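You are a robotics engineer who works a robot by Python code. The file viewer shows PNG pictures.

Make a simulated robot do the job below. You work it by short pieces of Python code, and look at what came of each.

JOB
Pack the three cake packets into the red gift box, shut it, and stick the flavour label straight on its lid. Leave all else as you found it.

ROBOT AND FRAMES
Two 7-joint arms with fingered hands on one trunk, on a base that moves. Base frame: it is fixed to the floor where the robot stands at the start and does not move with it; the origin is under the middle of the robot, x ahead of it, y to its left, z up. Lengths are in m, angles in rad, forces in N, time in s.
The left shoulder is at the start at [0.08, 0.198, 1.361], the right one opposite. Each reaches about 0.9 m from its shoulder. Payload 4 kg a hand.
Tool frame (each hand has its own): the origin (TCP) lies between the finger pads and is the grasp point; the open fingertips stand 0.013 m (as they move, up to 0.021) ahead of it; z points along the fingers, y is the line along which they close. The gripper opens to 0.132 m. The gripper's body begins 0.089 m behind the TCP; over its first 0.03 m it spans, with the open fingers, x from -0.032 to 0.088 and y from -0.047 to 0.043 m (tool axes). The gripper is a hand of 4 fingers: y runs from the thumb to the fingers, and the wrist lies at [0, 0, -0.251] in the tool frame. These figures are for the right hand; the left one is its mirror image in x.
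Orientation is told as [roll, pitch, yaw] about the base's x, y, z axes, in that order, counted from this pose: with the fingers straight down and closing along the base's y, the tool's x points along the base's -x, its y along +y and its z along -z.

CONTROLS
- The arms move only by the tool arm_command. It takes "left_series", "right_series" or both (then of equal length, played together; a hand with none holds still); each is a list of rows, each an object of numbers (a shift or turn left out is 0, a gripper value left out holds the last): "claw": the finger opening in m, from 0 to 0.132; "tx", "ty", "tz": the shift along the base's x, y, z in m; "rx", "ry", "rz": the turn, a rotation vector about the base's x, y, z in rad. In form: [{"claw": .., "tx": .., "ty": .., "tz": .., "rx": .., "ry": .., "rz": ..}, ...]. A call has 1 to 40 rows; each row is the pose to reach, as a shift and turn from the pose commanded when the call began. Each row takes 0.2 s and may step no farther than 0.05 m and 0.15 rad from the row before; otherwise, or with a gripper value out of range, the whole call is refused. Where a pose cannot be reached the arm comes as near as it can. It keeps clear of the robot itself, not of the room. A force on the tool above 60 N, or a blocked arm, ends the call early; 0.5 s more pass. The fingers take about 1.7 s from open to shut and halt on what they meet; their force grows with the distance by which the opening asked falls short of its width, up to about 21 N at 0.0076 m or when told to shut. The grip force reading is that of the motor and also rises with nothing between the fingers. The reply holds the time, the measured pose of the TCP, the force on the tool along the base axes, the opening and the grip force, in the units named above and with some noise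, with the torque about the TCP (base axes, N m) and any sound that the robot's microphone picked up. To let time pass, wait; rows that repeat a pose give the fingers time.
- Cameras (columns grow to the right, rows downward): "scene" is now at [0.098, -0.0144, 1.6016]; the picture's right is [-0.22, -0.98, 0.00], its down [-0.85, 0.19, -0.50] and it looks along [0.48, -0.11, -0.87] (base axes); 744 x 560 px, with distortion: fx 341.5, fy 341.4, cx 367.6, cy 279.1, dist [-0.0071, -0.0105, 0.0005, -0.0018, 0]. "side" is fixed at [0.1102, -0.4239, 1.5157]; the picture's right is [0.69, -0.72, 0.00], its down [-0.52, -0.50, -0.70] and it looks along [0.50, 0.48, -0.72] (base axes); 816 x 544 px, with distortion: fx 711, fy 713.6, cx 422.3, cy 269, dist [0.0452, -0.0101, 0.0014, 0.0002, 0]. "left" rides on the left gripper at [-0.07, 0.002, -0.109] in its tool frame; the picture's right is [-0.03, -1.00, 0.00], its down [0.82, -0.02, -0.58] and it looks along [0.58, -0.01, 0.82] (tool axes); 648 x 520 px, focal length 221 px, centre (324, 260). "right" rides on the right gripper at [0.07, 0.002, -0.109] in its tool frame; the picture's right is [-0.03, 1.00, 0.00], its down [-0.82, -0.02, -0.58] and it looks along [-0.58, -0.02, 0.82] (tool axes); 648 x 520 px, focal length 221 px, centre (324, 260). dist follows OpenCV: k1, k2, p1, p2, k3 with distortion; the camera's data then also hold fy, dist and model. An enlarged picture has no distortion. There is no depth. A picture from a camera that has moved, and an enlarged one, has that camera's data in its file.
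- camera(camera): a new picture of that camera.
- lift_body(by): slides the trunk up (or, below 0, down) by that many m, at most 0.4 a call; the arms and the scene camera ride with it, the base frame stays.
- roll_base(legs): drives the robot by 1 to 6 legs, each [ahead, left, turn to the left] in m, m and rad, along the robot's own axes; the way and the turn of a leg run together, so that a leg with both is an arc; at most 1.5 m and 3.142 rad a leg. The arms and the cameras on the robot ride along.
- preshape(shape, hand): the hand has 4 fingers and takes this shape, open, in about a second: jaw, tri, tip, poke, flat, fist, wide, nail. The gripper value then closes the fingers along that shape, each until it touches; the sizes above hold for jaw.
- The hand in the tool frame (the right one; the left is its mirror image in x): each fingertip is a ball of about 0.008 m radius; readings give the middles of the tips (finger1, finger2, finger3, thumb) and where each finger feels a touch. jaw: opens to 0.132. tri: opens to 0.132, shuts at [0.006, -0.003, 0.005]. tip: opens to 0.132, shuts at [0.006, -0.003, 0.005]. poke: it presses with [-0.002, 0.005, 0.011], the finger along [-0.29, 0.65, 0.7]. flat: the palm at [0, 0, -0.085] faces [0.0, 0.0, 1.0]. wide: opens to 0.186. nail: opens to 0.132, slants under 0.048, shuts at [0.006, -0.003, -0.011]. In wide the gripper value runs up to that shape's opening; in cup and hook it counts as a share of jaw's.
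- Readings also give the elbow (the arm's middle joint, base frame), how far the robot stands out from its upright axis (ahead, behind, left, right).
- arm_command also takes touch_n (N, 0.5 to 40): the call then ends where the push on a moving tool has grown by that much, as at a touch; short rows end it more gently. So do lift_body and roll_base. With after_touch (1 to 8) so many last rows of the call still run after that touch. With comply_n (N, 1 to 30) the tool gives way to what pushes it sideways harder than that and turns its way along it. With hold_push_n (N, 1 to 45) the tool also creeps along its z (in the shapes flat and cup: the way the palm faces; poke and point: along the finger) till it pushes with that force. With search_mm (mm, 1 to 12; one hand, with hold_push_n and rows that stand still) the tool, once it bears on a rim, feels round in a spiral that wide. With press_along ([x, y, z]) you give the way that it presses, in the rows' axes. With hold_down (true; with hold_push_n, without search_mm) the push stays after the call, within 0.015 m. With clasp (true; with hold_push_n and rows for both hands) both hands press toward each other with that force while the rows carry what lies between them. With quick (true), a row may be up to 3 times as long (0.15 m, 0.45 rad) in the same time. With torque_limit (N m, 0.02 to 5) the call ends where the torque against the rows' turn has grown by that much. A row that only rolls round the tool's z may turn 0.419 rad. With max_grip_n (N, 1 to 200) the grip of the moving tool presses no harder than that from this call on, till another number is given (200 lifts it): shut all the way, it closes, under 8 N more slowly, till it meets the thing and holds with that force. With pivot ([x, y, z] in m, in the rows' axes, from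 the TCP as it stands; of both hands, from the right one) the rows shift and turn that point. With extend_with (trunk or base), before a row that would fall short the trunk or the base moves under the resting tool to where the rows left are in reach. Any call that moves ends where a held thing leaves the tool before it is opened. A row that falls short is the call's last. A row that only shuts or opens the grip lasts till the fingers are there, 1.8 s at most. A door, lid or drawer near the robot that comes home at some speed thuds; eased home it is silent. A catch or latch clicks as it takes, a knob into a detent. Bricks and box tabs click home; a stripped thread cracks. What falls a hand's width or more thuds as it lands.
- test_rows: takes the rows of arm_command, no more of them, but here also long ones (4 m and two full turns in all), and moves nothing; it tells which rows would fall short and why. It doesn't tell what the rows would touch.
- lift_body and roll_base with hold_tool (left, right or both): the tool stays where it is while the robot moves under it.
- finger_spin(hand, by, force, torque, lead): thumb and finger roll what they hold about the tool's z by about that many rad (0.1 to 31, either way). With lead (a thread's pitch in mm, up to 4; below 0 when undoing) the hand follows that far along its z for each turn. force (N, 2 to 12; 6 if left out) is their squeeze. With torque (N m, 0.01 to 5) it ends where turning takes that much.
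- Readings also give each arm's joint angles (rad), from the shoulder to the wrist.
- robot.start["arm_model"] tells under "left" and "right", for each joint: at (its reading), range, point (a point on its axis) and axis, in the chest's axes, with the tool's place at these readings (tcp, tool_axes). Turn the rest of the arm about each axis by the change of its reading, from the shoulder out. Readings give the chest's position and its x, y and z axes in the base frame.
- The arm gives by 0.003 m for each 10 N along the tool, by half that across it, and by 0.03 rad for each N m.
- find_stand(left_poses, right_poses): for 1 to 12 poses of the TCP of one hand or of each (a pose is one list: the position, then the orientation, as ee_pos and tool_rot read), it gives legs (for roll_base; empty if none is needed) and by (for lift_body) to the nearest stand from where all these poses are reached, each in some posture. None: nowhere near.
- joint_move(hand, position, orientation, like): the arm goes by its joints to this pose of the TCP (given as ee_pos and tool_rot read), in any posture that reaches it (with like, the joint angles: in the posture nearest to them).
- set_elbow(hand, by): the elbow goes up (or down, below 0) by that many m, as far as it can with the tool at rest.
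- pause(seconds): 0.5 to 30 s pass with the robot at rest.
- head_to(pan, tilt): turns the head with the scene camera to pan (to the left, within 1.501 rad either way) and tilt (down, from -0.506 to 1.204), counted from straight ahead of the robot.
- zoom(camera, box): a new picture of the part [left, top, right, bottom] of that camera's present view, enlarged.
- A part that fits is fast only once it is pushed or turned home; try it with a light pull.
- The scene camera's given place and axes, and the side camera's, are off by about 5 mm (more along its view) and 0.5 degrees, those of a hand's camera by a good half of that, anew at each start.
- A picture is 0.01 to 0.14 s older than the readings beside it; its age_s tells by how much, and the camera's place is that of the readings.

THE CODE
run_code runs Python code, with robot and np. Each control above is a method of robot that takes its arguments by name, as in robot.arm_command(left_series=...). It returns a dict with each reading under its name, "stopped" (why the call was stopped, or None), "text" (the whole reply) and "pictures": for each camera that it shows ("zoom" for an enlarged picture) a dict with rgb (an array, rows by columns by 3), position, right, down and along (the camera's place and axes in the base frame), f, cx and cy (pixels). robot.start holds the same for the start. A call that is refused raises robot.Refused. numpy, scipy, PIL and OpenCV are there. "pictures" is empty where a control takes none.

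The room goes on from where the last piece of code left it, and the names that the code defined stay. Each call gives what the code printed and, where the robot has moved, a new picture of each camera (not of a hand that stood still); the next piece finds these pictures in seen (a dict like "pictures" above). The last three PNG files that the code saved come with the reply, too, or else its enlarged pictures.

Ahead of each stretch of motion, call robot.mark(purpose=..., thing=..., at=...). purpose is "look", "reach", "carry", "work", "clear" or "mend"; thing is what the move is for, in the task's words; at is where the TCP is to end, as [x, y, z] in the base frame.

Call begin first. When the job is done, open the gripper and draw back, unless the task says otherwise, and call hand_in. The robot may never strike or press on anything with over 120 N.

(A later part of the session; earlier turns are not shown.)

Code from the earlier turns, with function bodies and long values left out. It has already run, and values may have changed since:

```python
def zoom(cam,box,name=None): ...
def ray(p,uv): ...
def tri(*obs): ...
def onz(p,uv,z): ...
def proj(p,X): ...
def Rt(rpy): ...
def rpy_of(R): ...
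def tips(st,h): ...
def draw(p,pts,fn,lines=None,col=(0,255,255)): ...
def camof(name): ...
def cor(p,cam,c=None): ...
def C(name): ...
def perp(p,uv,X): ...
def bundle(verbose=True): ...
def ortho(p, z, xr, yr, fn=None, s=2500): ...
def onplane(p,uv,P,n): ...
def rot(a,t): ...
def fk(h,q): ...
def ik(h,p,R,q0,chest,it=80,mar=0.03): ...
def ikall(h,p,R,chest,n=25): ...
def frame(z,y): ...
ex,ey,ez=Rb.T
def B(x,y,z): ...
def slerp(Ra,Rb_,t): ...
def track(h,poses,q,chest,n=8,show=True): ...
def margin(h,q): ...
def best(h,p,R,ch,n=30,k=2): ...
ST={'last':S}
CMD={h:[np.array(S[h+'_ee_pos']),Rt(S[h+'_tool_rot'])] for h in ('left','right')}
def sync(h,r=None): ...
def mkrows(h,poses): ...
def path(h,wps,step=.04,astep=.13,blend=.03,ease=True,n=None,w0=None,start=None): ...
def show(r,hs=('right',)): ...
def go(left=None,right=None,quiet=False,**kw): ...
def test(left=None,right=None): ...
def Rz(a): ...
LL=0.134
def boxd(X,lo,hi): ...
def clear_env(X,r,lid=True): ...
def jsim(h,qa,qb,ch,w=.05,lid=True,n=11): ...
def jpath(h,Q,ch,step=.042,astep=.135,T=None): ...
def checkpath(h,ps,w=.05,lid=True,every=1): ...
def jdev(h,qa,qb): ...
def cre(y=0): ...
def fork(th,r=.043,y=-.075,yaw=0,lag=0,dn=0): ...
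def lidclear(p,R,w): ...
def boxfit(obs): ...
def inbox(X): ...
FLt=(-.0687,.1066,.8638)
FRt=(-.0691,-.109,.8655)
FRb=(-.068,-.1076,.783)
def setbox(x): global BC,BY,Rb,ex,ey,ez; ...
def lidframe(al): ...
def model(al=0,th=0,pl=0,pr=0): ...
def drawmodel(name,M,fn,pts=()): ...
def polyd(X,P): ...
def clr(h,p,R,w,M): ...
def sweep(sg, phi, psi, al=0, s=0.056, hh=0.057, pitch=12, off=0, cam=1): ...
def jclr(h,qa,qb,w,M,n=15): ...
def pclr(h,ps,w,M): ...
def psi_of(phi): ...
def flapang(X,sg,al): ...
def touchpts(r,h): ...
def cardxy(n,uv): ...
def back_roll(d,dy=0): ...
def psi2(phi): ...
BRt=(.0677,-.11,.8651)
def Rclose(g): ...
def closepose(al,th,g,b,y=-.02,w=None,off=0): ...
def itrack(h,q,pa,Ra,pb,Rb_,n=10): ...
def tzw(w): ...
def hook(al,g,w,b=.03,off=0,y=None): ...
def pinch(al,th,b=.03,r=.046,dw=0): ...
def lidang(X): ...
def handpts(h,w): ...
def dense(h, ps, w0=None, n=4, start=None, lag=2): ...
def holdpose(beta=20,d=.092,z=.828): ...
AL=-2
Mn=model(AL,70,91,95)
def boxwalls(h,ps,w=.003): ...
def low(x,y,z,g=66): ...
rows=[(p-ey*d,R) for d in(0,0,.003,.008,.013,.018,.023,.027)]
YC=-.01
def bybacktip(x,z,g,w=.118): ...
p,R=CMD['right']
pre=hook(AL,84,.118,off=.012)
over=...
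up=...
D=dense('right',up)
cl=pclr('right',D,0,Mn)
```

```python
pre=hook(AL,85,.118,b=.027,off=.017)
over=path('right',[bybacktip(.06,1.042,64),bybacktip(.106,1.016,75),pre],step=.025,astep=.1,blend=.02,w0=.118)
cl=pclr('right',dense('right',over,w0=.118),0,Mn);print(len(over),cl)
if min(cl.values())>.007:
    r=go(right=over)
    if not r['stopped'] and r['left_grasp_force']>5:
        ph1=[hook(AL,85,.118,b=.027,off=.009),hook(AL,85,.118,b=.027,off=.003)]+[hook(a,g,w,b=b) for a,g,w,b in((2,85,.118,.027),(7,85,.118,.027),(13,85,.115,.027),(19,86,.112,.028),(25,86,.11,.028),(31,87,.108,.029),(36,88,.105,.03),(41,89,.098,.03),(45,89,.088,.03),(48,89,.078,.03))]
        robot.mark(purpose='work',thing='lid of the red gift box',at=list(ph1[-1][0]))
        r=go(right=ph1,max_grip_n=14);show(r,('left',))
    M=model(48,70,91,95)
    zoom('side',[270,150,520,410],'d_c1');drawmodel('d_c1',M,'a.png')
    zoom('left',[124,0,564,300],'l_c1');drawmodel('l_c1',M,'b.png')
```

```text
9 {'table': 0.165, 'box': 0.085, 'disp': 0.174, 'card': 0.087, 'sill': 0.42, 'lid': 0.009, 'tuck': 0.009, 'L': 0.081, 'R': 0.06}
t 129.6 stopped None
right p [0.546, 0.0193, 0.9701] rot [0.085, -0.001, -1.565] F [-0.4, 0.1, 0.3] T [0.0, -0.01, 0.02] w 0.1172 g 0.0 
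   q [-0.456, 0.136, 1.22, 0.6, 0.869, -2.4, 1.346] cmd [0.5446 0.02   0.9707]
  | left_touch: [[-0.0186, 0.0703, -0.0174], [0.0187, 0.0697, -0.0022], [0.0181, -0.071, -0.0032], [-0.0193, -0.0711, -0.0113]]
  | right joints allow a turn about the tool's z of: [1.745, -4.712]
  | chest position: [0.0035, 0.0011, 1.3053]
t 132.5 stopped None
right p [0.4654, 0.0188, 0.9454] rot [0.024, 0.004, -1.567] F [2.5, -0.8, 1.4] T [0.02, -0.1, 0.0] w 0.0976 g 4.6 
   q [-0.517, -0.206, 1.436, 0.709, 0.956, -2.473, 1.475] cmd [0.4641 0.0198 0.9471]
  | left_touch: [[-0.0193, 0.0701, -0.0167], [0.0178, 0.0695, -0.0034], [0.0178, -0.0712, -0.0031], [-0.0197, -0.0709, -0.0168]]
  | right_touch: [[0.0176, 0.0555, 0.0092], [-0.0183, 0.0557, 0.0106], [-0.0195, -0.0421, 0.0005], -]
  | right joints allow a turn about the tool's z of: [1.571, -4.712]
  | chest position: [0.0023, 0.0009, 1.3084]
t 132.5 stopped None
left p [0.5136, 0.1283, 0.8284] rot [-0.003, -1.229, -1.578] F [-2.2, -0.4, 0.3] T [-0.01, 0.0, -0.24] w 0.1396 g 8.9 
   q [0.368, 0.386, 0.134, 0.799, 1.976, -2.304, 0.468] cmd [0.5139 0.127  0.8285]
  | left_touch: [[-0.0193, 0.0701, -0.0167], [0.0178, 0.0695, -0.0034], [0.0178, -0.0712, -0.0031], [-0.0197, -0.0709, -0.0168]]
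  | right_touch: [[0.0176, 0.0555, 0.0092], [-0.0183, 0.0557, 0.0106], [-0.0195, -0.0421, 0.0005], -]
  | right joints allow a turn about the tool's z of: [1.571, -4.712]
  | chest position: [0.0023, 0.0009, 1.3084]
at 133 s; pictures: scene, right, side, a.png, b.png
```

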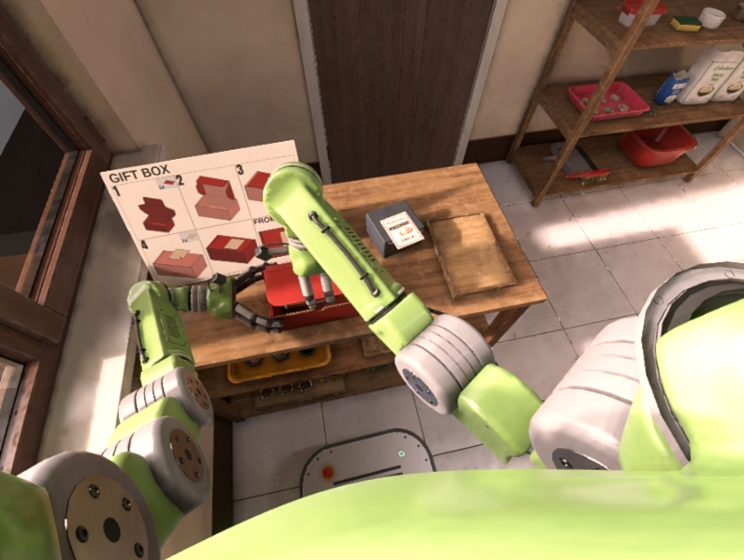

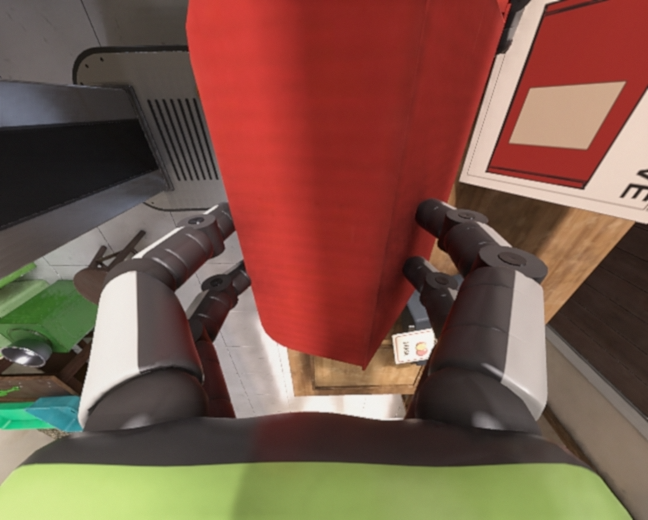

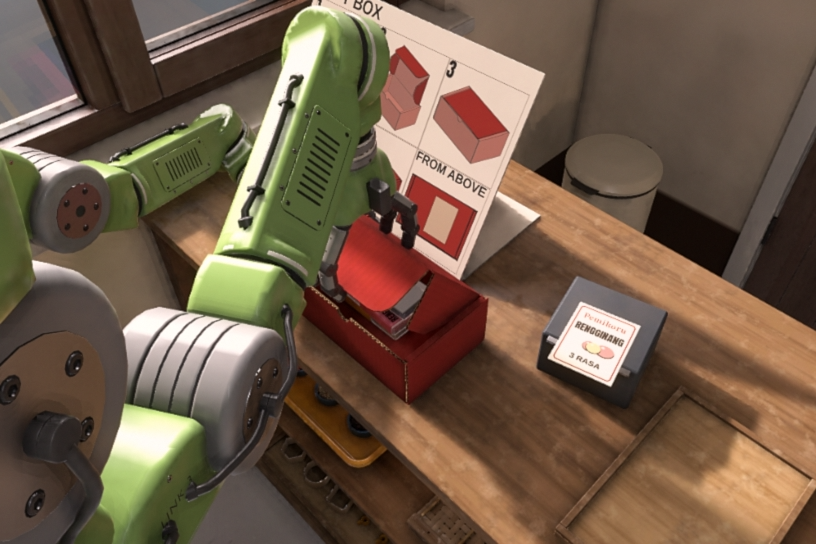

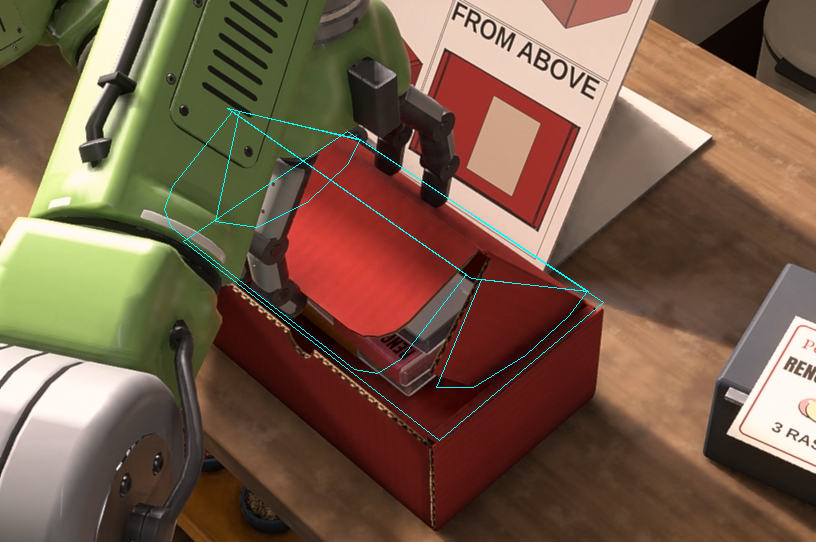

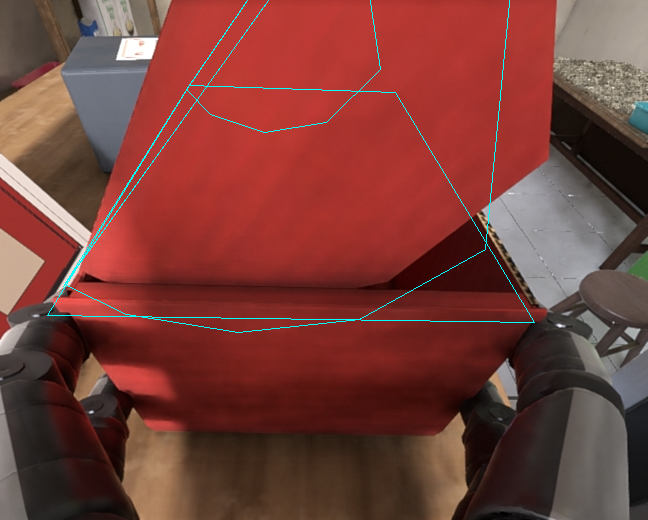

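```python
r=ST['last'];print(r['right_fingertips'])
zoom('side',[290,220,510,410],'d_c2');zoom('scene',[245,235,375,340],'s_c2')
```

```text
[[0.0177, 0.0612, 0.0048], [-0.0177, 0.0607, 0.0056], [-0.0178, -0.0483, 0.005], [0.0186, -0.052, 0.0054]]
at 133 s; pictures: 210_zoom.png, 211_zoom.png
```

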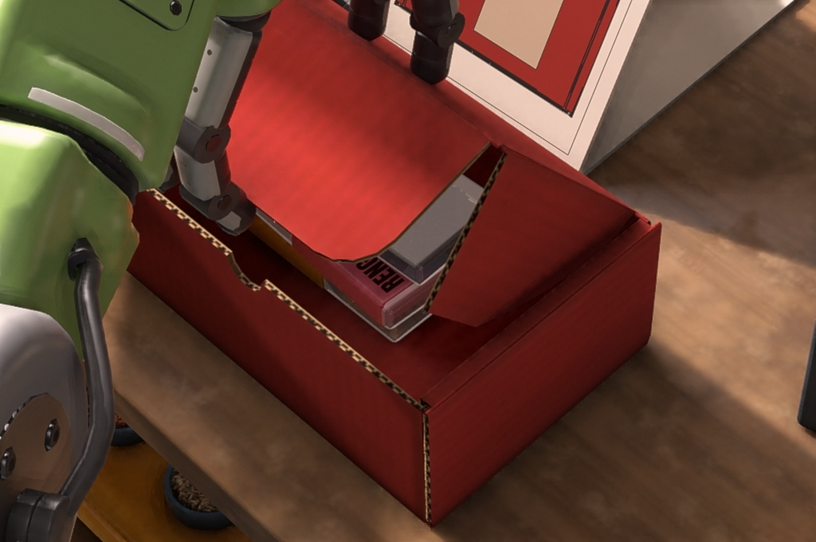

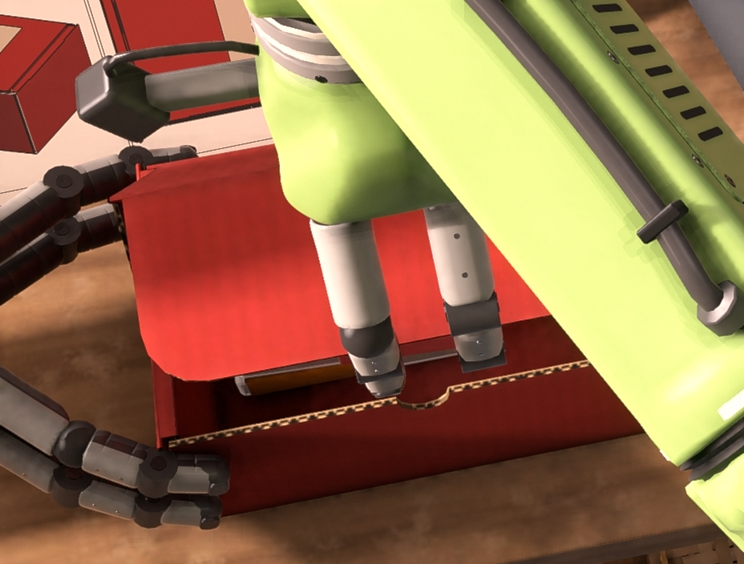

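```python
bx=boxfit([('d_c2',(427,410),FRt),('d_c2',(431,525),FRb),('d_c2',(662,223),BRt),('s_c2',(164,445),FLt)])
setbox(bx)
print('TR',lidang(onplane(C('d_c2'),(501,147),B(0,-.097,0),ey)),'TL',lidang(onplane(C('s_c2'),(111,197),B(0,.097,0),ey)))
print([lidang(X) for X in touchpts(r,'right')])
M=model(40.5,71,91,95);drawmodel('d_c2',M,'a.png');drawmodel('s_c2',M,'b.png')
```

```text
box [ 0.5104  0.028  -0.0114] rms 0.0006096777325598486
TR (array([-0.0162, -0.097 ,  0.9671]), 39.9) TL (array([-0.0126,  0.097 ,  0.9652]), 39.2)
[(array([0.0105, 0.0088, 0.9376]), 38.9), (array([ 0.0113, -0.0271,  0.9361]), 39.1), (array([-0.0867, -0.0298,  0.9438]), 63.1)]
at 133 s; pictures: a.png, b.png
```

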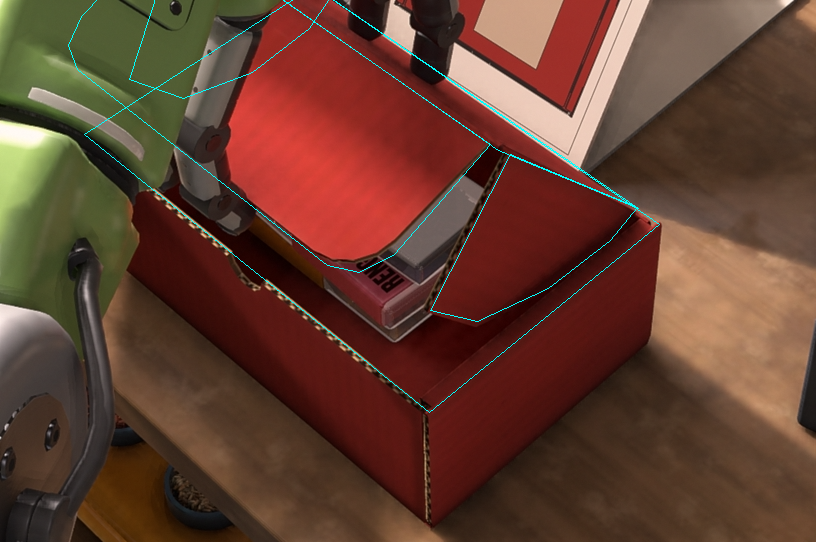

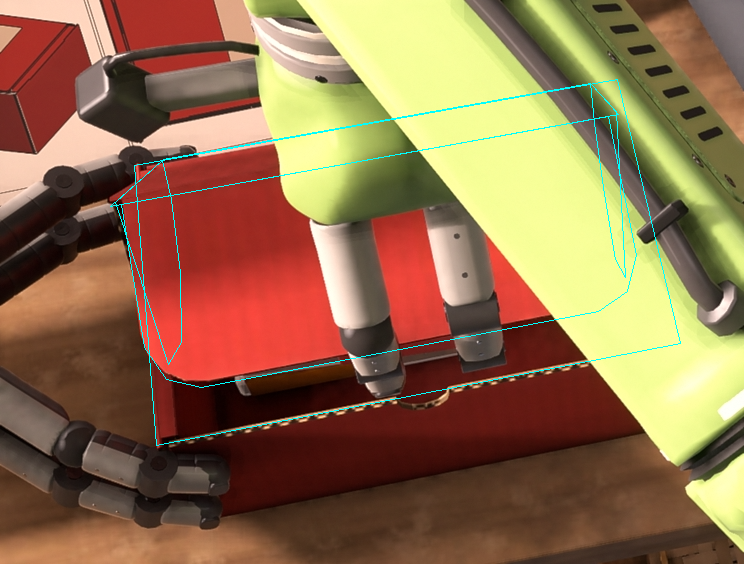

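```python
tp=tips(r,'right');H,U,N=lidframe(40);K=H+U*LL
print('back tip b,off',(K-tp[:2])@U,(K-tp[:2])@N)
YC=float(inbox(r['right_ee_pos'])[1]);print(YC)
def backat(al,g,yb=.061,b=.039,rp=.0065):
    H,U,N=lidframe(al);R=Rclose(g);Pb=H+U*(LL-b)-N*rp+ey*YC
    return Pb-R[:,1]*yb-R[:,2]*.005,R
print(backat(40,88.6)[0],r['right_ee_pos'])
rows=[(*backat(40.5,89),.106),(*backat(43,89.5),.106),(*backat(46.5,90),.106),(*backat(50,90),.106),(*backat(52,90),.106)]
r=go(right=rows,max_grip_n=14);print(r['right_fingertips'],[lidang(X) for X in touchpts(r,'right')])
zoom('side',[290,220,510,410],'d_c3');drawmodel('d_c3',model(52,70,91,95),'a.png')
```

```text
back tip b,off [0.0402 0.041 ] [0.009  0.0084]
-0.009685453087930493
[0.4626 0.0188 0.945 ] [0.4654, 0.0188, 0.9454]
t 134.3 stopped None
right p [0.4491, 0.0174, 0.9328] rot [0.006, 0.002, -1.574] F [1.6, 1.0, 1.7] T [-0.02, -0.11, 0.03] w 0.1067 g 0.0 
   q [-0.531, -0.276, 1.45, 0.74, 0.948, -2.454, 1.484] cmd [0.4479 0.019  0.9331]
  | left_touch: [[-0.0193, 0.0701, -0.0167], [0.0176, 0.0695, -0.0028], [0.0176, -0.0714, -0.0034], [-0.0192, -0.0712, -0.0172]]
  | right_touch: [[0.0173, 0.0577, 0.0097], [-0.0183, 0.0584, 0.0101], -, -]
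  | right joints allow a turn about the tool's z of: [1.571, -4.712]
  | chest position: [0.0023, 0.001, 1.3084]
[[0.0183, 0.0617, 0.0046], [-0.0175, 0.0621, 0.0048], [-0.0182, -0.0607, 0.0053], [0.0194, -0.0611, 0.0059]] [(array([-0.0036,  0.0065,  0.9235]), 51.1), (array([-0.0026, -0.0291,  0.923 ]), 50.9)]
at 134 s; pictures: scene, right, side, a.png
```

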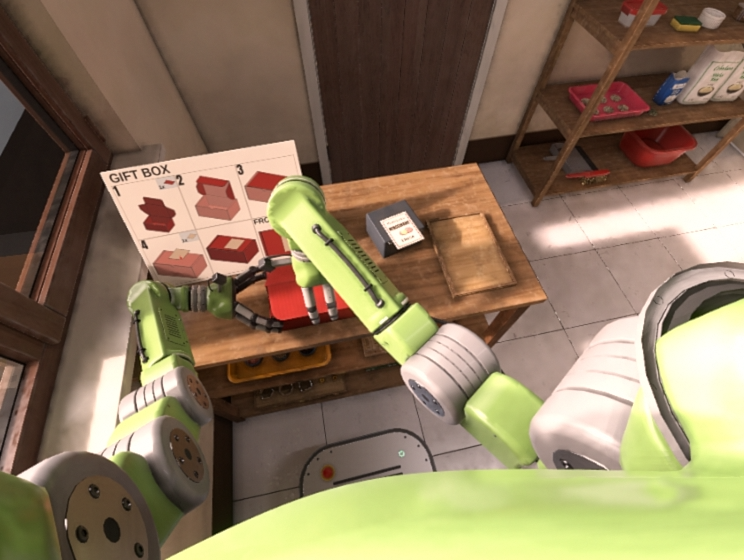

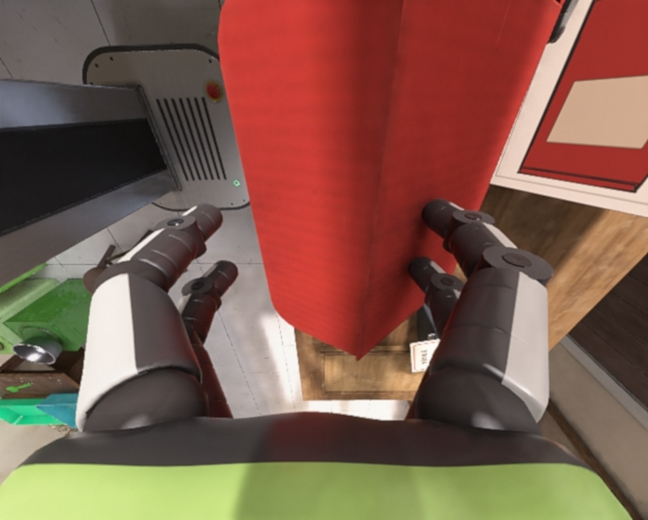

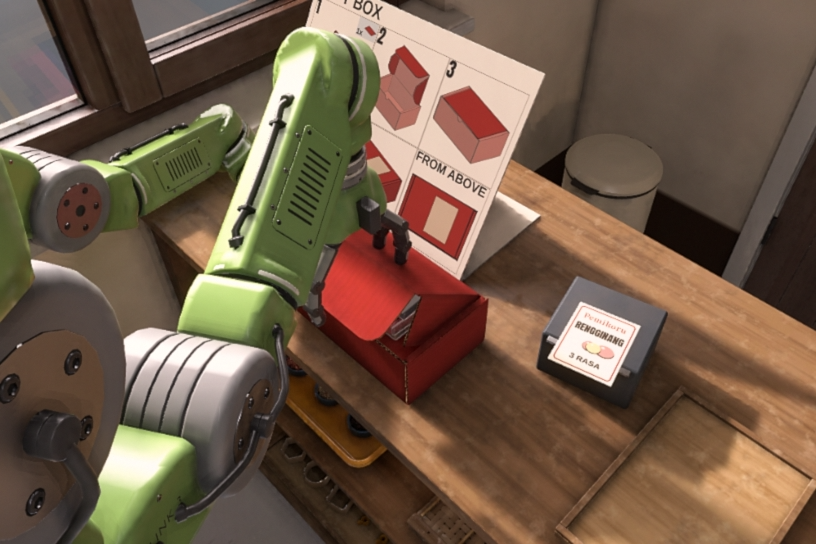

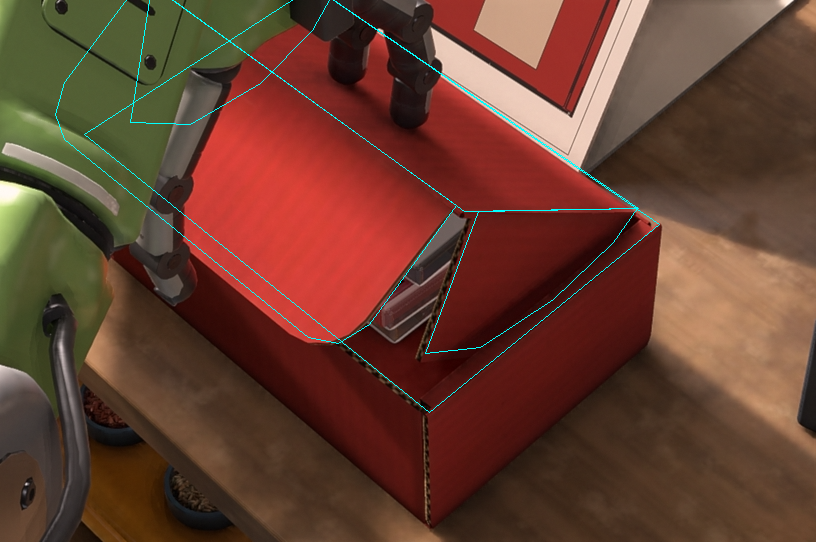

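```python
p,R=CMD['right']
r=go(right=[(p,R,.05)],max_grip_n=14);print(r['right_fingertips'],[lidang(X) for X in touchpts(r,'right')])
zoom('side',[290,220,510,410],'d_c4');drawmodel('d_c4',model(53,70,91,93),'a.png')
```

```text
t 137.6 stopped None
right p [0.4489, 0.0172, 0.9314] rot [0.004, 0.002, -1.576] F [1.0, 0.0, 0.6] T [-0.05, -0.06, 0.01] w 0.0476 g 0.0 
   q [-0.529, -0.274, 1.45, 0.737, 0.949, -2.454, 1.485] cmd [0.4479 0.019  0.9331]
  | left_mean force: [-1.7, -0.3, 0.18]
  | left_touch: [[-0.0184, 0.0697, -0.0168], [0.018, 0.0706, -0.0026], [0.0184, -0.0714, -0.0031], [-0.0195, -0.0708, -0.0165]]
  | right_mean force: [1.39, 0.64, 1.44]
  | right_touch: [[0.0184, 0.0295, 0.014], [-0.0181, 0.0294, 0.0136], -, -]
  | right joints allow a turn about the tool's z of: [1.571, -4.712]
  | chest position: [0.0023, 0.0008, 1.3084]
[[0.018, 0.0287, 0.0048], [-0.0176, 0.0284, 0.0055], [-0.0178, -0.0317, 0.0056], [0.0187, -0.0331, 0.0056]] [(array([-0.0319,  0.0071,  0.9176]), 62.4), (array([-0.0318, -0.0294,  0.9179]), 62.2)]
at 138 s; pictures: scene, right, side, a.png
```

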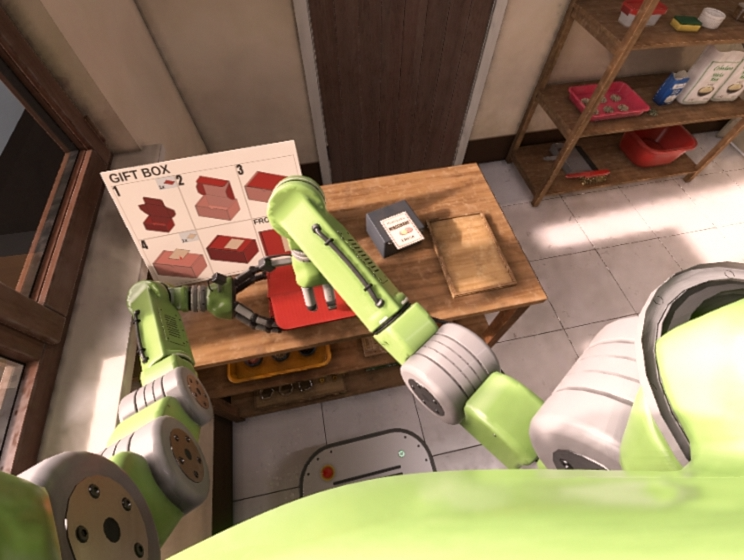

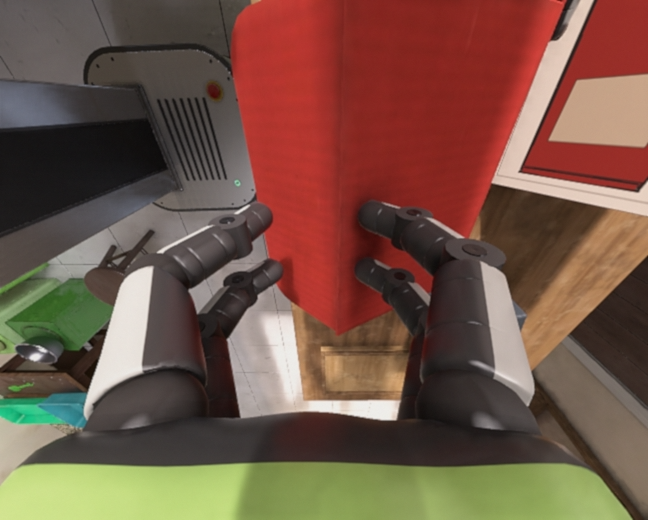

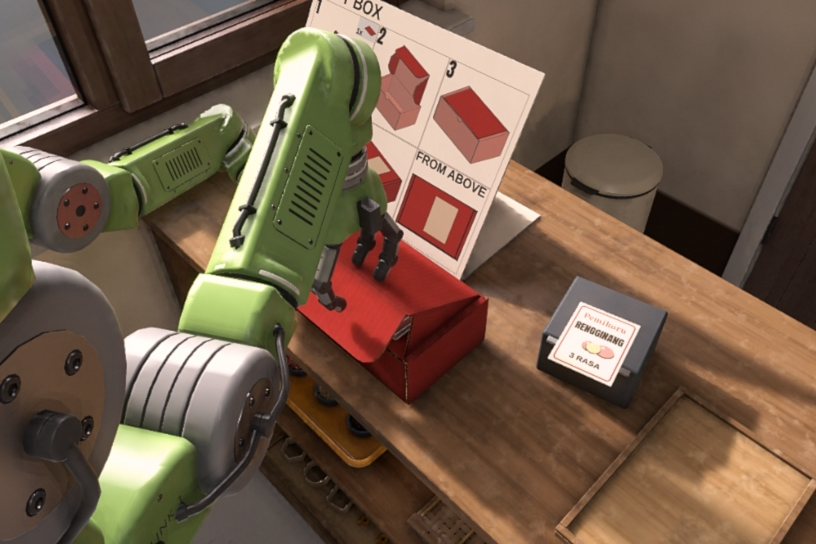

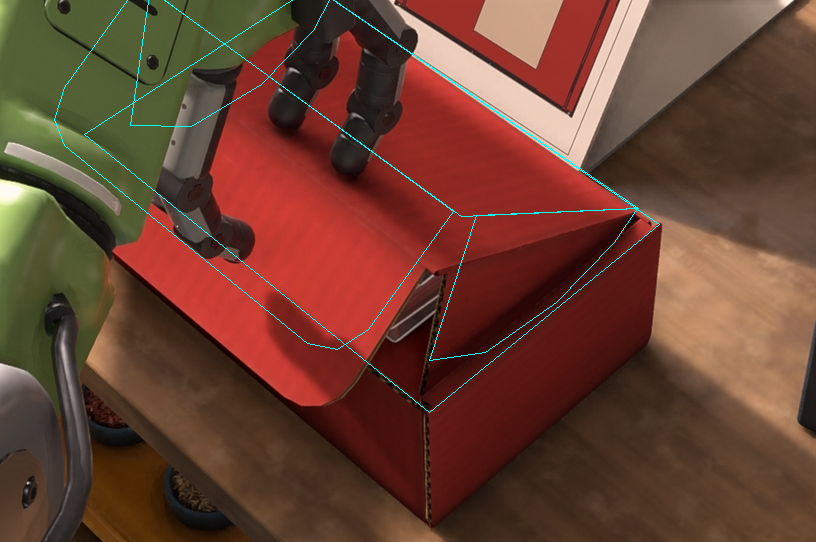

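```python
from scipy.optimize import brentq
TT=.061
def forkpose(al,th,r_,offF=0,offB=0):
    H,U,N=lidframe(al);K=H+U*LL+ey*YC;t_=np.radians(th);u=U*np.cos(t_)+N*np.sin(t_);n=-U*np.sin(t_)+N*np.cos(t_)
    rf=np.interp(th,[70,100],[.0102,.0085])
    Pf=K+u*r_-n*(rf+offF);Bf=lambda b:K-U*b-N*(.0095+offB)
    b=brentq(lambda b:np.linalg.norm(Bf(b)-Pf)-TT,-.02,.08);Pb=Bf(b);d=Pb-Pf;g=np.degrees(np.arctan2(d@ex,d@ez));R=Rclose(g)
    return (Pb+Pf)/2-R[:,2]*.005+R[:,1]*.002,R,b,g
seq=[(60.5,70,.038,.012,0),(57,70,.042,.008,0),(53,70,.046,.004,0),(50,70,.048,.001,0),(49,75,.049,0,.001),(49,82,.049,0,.001),(49.5,89,.049,0,.001),(50,96,.048,0,.001),(50.5,102,.048,0,.001),(51,107,.047,0,0),(51,111,.047,0,0)]
rows=[]
for s_ in seq:
    p,R,b,g=forkpose(*s_);rows.append((p,R));print(s_[:2],np.round(p,4),round(b,3),round(g,1))
print(CMD['right'][0]);test(right=rows)
```

```text
(60.5, 70) [0.4513 0.019  0.9325] 0.014 81.4
(57, 70) [0.4538 0.0189 0.9381] 0.012 78.5
(53, 70) [0.4566 0.0189 0.9451] 0.009 75.3
(50, 70) [0.4598 0.0189 0.9503] 0.007 73.7
(49, 75) [0.4602 0.0189 0.951 ] 0.004 66.0
(49, 82) [0.4611 0.0188 0.9481] 0.004 59.9
(49.5, 89) [0.4619 0.0188 0.9441] 0.004 53.9
Traceback (most recent call last):
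  File "code83", line 13, in <module>
    p,R,b,g=forkpose(*s_);rows.append((p,R));print(s_[:2],np.round(p,4),round(b,3),round(g,1))
            ~~~~~~~~^^^^^
  File "code83", line 8, in forkpose
    b=brentq(lambda b:np.linalg.norm(Bf(b)-Pf)-TT,-.02,.08);Pb=Bf(b);d=Pb-Pf;g=np.degrees(np.arctan2(d@ex,d@ez));R=Rclose(g)
ValueError: f(a) and f(b) must have different signs
at 138 s; pictures: none, as the robot has not moved
```

```python
def forkpose(al,th,r_,offF=0,offB=0,TT=.073):
    H,U,N=lidframe(al);K=H+U*LL+ey*YC;t_=np.radians(th);u=U*np.cos(t_)+N*np.sin(t_);n=-U*np.sin(t_)+N*np.cos(t_)
    rf=np.interp(th,[70,100],[.0102,.0085])
    Pf=K+u*r_-n*(rf+offF);Pb0=K-N*(.009+offB)
    v=Pb0-Pf;b=v@U+np.sqrt(TT**2-(v@N)**2);Pb=Pb0-U*b
    d=Pb-Pf;g=np.degrees(np.arctan2(d@ex,d@ez));R=Rclose(g)
    return (Pb+Pf)/2-R[:,2]*.0055,R,b,g
seq=[(61,70,.041,.012,0,.067),(57,70,.046,.008,0,.073),(53,70,.048,.004,0),(50,70,.049,.001,0),(49,75,.049,0,0),(49,82,.049,0,0),(49.5,89,.049,0,0),(50,96,.048,0,0),(50.5,102,.048,0,0),(51,107,.047,0,0),(51,111,.047,0,0)]
rows=[]
for s_ in seq:
    p,R,b,g=forkpose(*s_);rows.append((p,R,.057));print(s_[:2],np.round(p,4),round(b,3),round(g,1),{k:v for k,v in clr('right',p,R,.057,model(s_[0],s_[1],91,93)).items() if v<.03})
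t=robot.test_rows(right_series=mkrows('right',rows))['text'];print(t)
```

```text
(61, 70) [0.4496 0.019  0.9292] 0.019 82.4 {'lid': 0.0, 'tuck': 0.013}
(57, 70) [0.4554 0.0189 0.9337] 0.024 83.9 {'lid': -0.002, 'tuck': 0.007}
(53, 70) [0.4606 0.0189 0.9398] 0.024 84.6 {'lid': -0.002, 'tuck': 0.003}
(50, 70) [0.4651 0.0188 0.9442] 0.025 85.4 {'lid': -0.002, 'tuck': 0.0}
(49, 75) [0.4682 0.0188 0.9428] 0.027 83.6 {'lid': -0.002, 'tuck': -0.001}
(49, 82) [0.4706 0.0187 0.9388] 0.03 80.7 {'lid': -0.002, 'tuck': -0.001}
(49.5, 89) [0.4732 0.0187 0.9338] 0.035 78.1 {'lid': -0.002, 'tuck': -0.002}
(50, 96) [0.4776 0.0187 0.9288] 0.041 77.8 {'lid': -0.002, 'tuck': -0.002}
(50.5, 102) [0.4811 0.0186 0.9245] 0.046 77.3 {'lid': -0.002, 'tuck': -0.002}
(51, 107) [0.4848 0.0186 0.9212] 0.052 78.4 {'lid': -0.002, 'tuck': -0.002}
(51, 111) [0.4878 0.0185 0.9191] 0.056 79.0 {'lid': -0.002, 'tuck': -0.002}
every row is in reach
right fingertips at the last pose, as now bent (base frame): [[0.516, 0.035, 0.918], [0.516, -0.001, 0.918], [0.457, 0.0, 0.906], [0.457, 0.037, 0.906]]
at 138 s; pictures: scene, side
```

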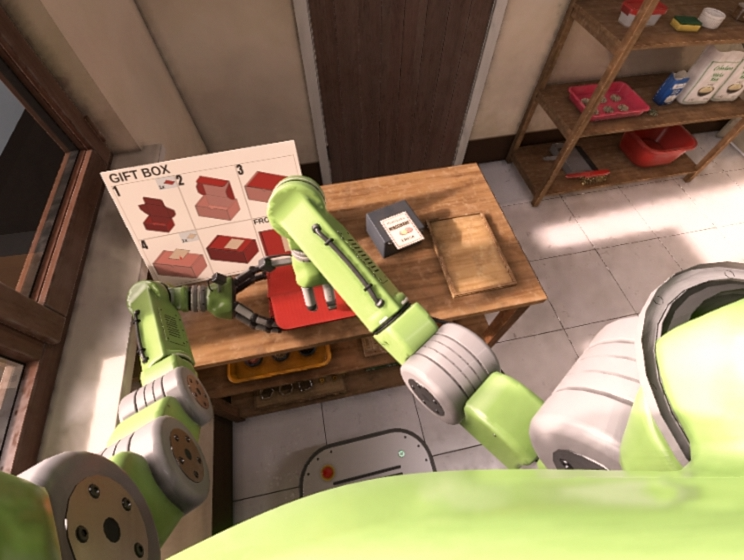

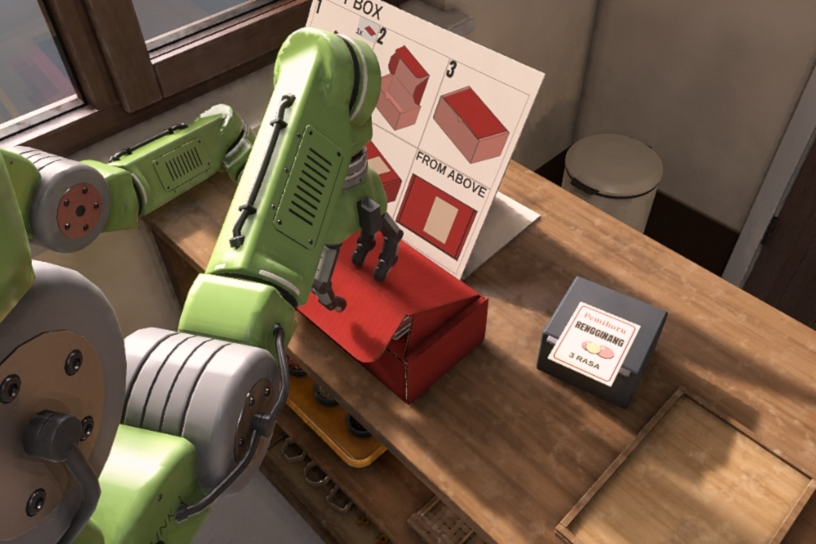

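```python
seq=[(61,70,.041,.012,0,.067),(57,70,.046,.008,0,.073),(53,70,.048,.004,0),(50,70,.049,.001,0),(49,76,.049,0,.001),(49,83,.049,0,.0015),(49.5,90,.049,0,.002)]
rows=[(*forkpose(*s_)[:2],.057) for s_ in seq]
rows+=[(*forkpose(50,97,.048,0,.001,.069)[:2],.054),(*forkpose(50.5,104,.047,0,0,.066)[:2],.051),(*forkpose(51,110,.046,0,0,.064)[:2],.05),(*forkpose(51,110,.046,0,0,.064)[:2],.05),(*forkpose(51,110,.046,0,0,.064)[:2],.05)]
robot.mark(purpose='work',thing='front flap of the gift box lid',at=list(rows[-1][0]))
r=go(right=rows,max_grip_n=14);print(r['right_fingertips'],[lidang(X) for X in touchpts(r,'right')])
zoom('side',[290,220,510,410],'d_c5');drawmodel('d_c5',model(51,110,91,93),'a.png')
zoom('scene',[245,235,375,340],'s_c5');drawmodel('s_c5',model(51,110,91,93),'b.png')
zoom('left',[324,0,624,280],'l_c5');drawmodel('l_c5',model(51,110,91,93),'c.png')
```

```text
t 140.6 stopped None
right p [0.4793, 0.0178, 0.9223] rot [0.356, 0.003, -1.579] F [-2.0, 0.3, 2.0] T [0.0, 0.06, 0.02] w 0.0468 g 0.6 
   q [-0.604, -0.4, 1.244, 1.148, 0.511, -2.091, 1.269] cmd [0.4807 0.0186 0.9245]
  | left_mean force: [1.08, -0.02, 0.14]
  | left_touch: [[-0.0192, 0.0698, -0.017], [0.0177, 0.0707, -0.0024], [0.0178, -0.0697, -0.0015], [-0.0189, -0.0709, -0.0117]]
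  | right_mean force: [-2.37, 0.52, 2.93]
  | right_touch: [-, -, [-0.0174, -0.0248, 0.0092], [0.0186, -0.0259, 0.0093]]
  | right joints allow a turn about the tool's z of: [1.745, -4.363]
  | chest position: [0.0028, 0.0006, 1.3059]
[[0.018, 0.0298, 0.0048], [-0.0181, 0.0302, 0.0054], [-0.018, -0.0314, 0.005], [0.0191, -0.0312, 0.0042]] [(array([-0.051 , -0.0279,  0.905 ]), 71.4), (array([-0.0521,  0.0081,  0.9046]), 71.7)]
at 141 s; pictures: scene, right, side, a.png, b.png, c.png
```

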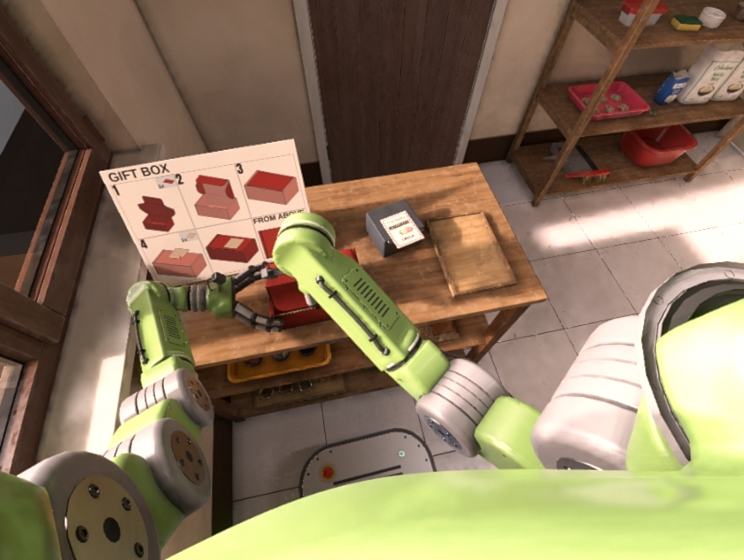

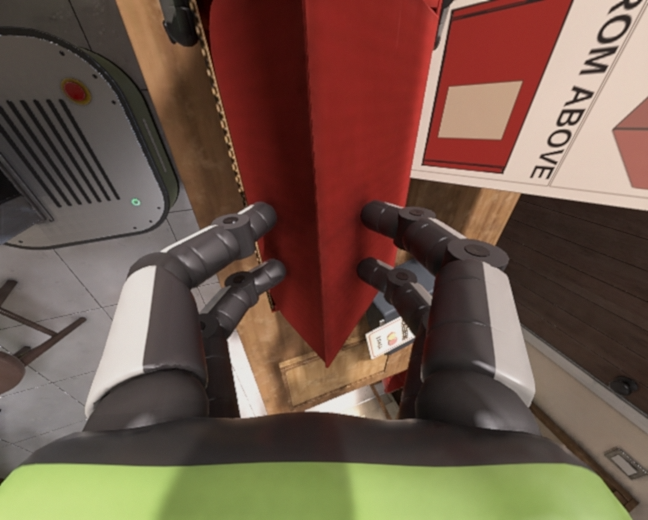

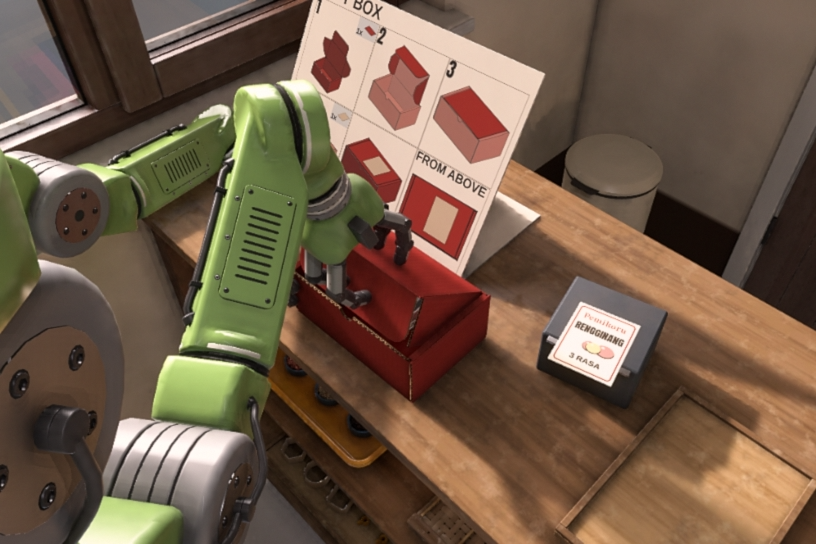

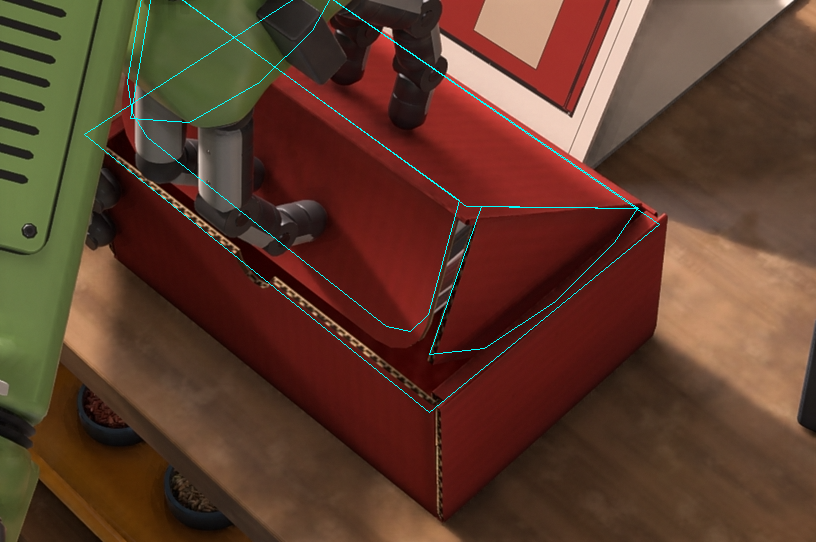

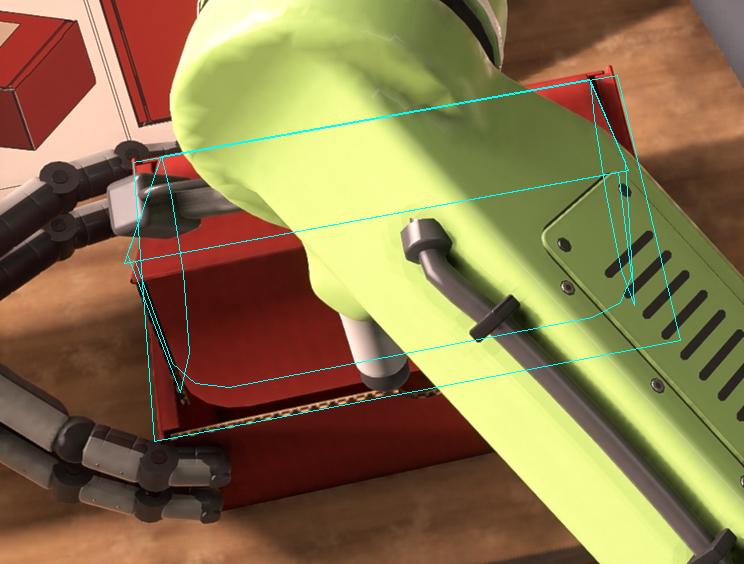

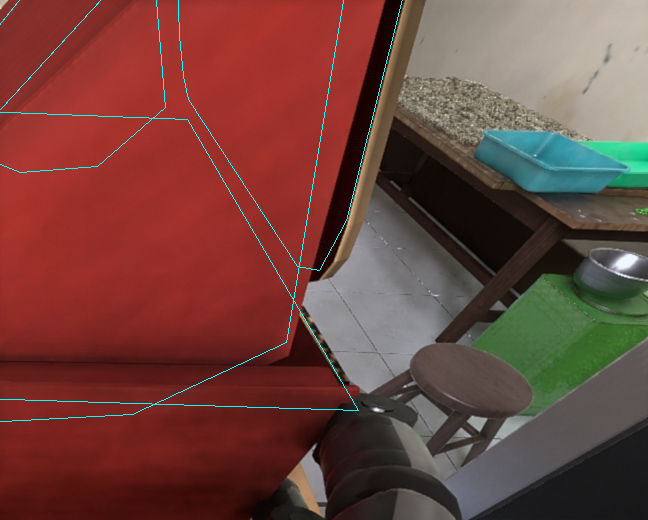

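```python
bx=boxfit([('d_c5',(439,401),FRt),('d_c5',(442,520),FRb),('d_c5',(668,215),BRt),('s_c5',(165,438),FLt),('s_c5',(611,66),BRt)])
setbox(bx)
print('TR',lidang(onplane(C('d_c5'),(470,220),B(0,-.097,0),ey)),'TL',lidang(onplane(C('s_c5'),(130,282),B(0,.097,0),ey)))
print([lidang(X) for X in touchpts(r,'right')])
def tuckang(X,al):
    H,U,N=lidframe(al);v=X-(H+U*LL);rr=np.hypot(v@U,v@N);return round(float(np.degrees(np.arctan2(v@N,v@U))),1),round(float(rr),4)
for al in (53,54,55,56): print(al,[tuckang(X,al) for X in touchpts(r,'right')])
zoom('side',[350,280,486,380],'d_c6');zoom('right',[150,0,370,330],'r_c6');zoom('scene',[255,265,379,340],'s_c6')
M=model(54.5,108,91,93)
drawmodel('d_c6',M,'a.png');drawmodel('s_c6',M,'b.png');drawmodel('r_c6',M,'c.png')
```

```text
box [0.514  0.0284 0.0095] rms 0.0007098475753881055
TR (array([-0.039 , -0.097 ,  0.9402]), 55.1) TL (array([-0.0417,  0.097 ,  0.944 ]), 54.5)
[(array([-0.0551, -0.0272,  0.905 ]), 72.0), (array([-0.0555,  0.0088,  0.9046]), 72.2)]
53 [(103.3, 0.0438), (103.1, 0.0443)]
54 [(103.1, 0.0416), (102.8, 0.0421)]
55 [(102.8, 0.0393), (102.5, 0.0398)]
56 [(102.6, 0.037), (102.3, 0.0375)]
at 141 s; pictures: a.png, b.png, c.png
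```

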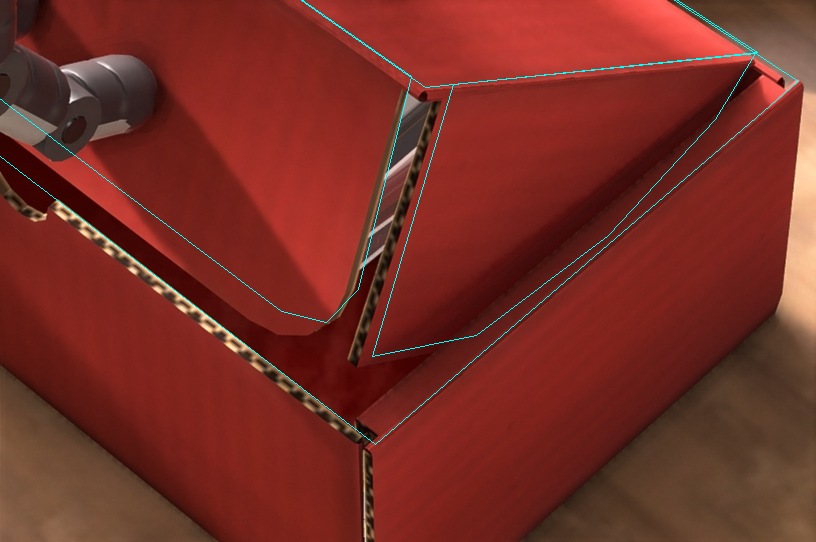

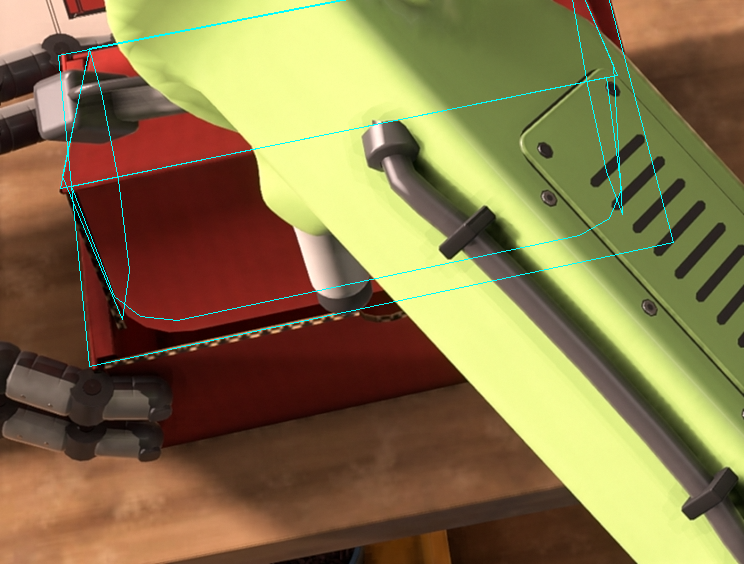

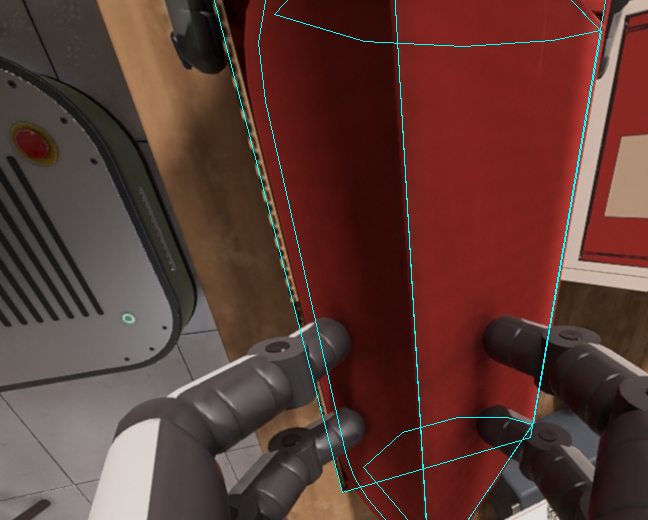

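```python
YC=float(inbox(r['right_ee_pos'])[1])
for TT_ in(.061,.058,.055): 
    p,R,b,g=forkpose(55,110.5,.040,0,-.0005,TT_);print(TT_,p,b,g)
print(CMD['right'][0],r['right_ee_pos'])
p,R,b,g=forkpose(55,110.5,.040,0,-.0005,.056)
pm,Rm=(p+CMD['right'][0])/2,slerp(CMD['right'][1],R,.5)
r=go(right=[(pm,Rm,.044),(p,R,.043),(p,R,.043),(p,R,.043)],max_grip_n=14);print(r['right_fingertips'],[(lidang(X),tuckang(X,55)) for X in touchpts(r,'right')])
zoom('side',[350,280,506,405],'d_c7');zoom('right',[150,0,370,330],'r_c7');zoom('scene',[255,245,379,340],'s_c7')
M=model(55,110,91,95)
drawmodel('d_c7',M,'a.png');drawmodel('s_c7',M,'b.png');drawmodel('r_c7',M,'c.png')
```

```text
0.061 [0.4828 0.0178 0.9196] 0.04245426069810992 71.6444269553508
0.058 [0.4802 0.0178 0.921 ] 0.03716762105676191 67.45042361978955
0.055 [0.4773 0.0178 0.9225] 0.031136800737455707 62.14125678701572
[0.4807 0.0186 0.9245] [0.4793, 0.0178, 0.9223]
t 141.9 stopped None
right p [0.4783, 0.0166, 0.9195] rot [0.453, 0.002, -1.557] F [-2.1, 0.5, 1.5] T [0.01, 0.07, -0.01] w 0.0411 g 1.3 
   q [-0.637, -0.471, 1.197, 1.265, 0.387, -1.969, 1.208] cmd [0.4783 0.0178 0.9219]
  | left_mean force: [0.41, -0.55, 0.22]
  | left_touch: [[-0.019, 0.0711, -0.0166], [0.0177, 0.071, -0.0027], [0.0178, -0.0702, -0.0016], [-0.0194, -0.0706, -0.0124]]
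  | right_mean force: [-0.44, 1.0, 1.28]
  | right_touch: [[0.017, 0.0208, 0.0078], -, [-0.0175, -0.0236, 0.0089], [0.0179, -0.0221, 0.0087]]
  | right joints allow a turn about the tool's z of: [1.745, -4.189]
  | chest position: [0.0028, 0.0006, 1.306]
[[0.0181, 0.0276, 0.0051], [-0.0187, 0.0266, 0.0055], [-0.0182, -0.028, 0.0057], [0.0185, -0.0283, 0.0054]] [((array([-0.0137,  0.0057,  0.9216]), 55.5), (178.4, 0.0331)), ((array([-0.053 , -0.029 ,  0.9011]), 73.4), (107.4, 0.0422)), ((array([-0.0519,  0.0065,  0.902 ]), 72.8), (108.5, 0.041))]
at 142 s; pictures: scene, right, side, a.png, b.png, c.png
```

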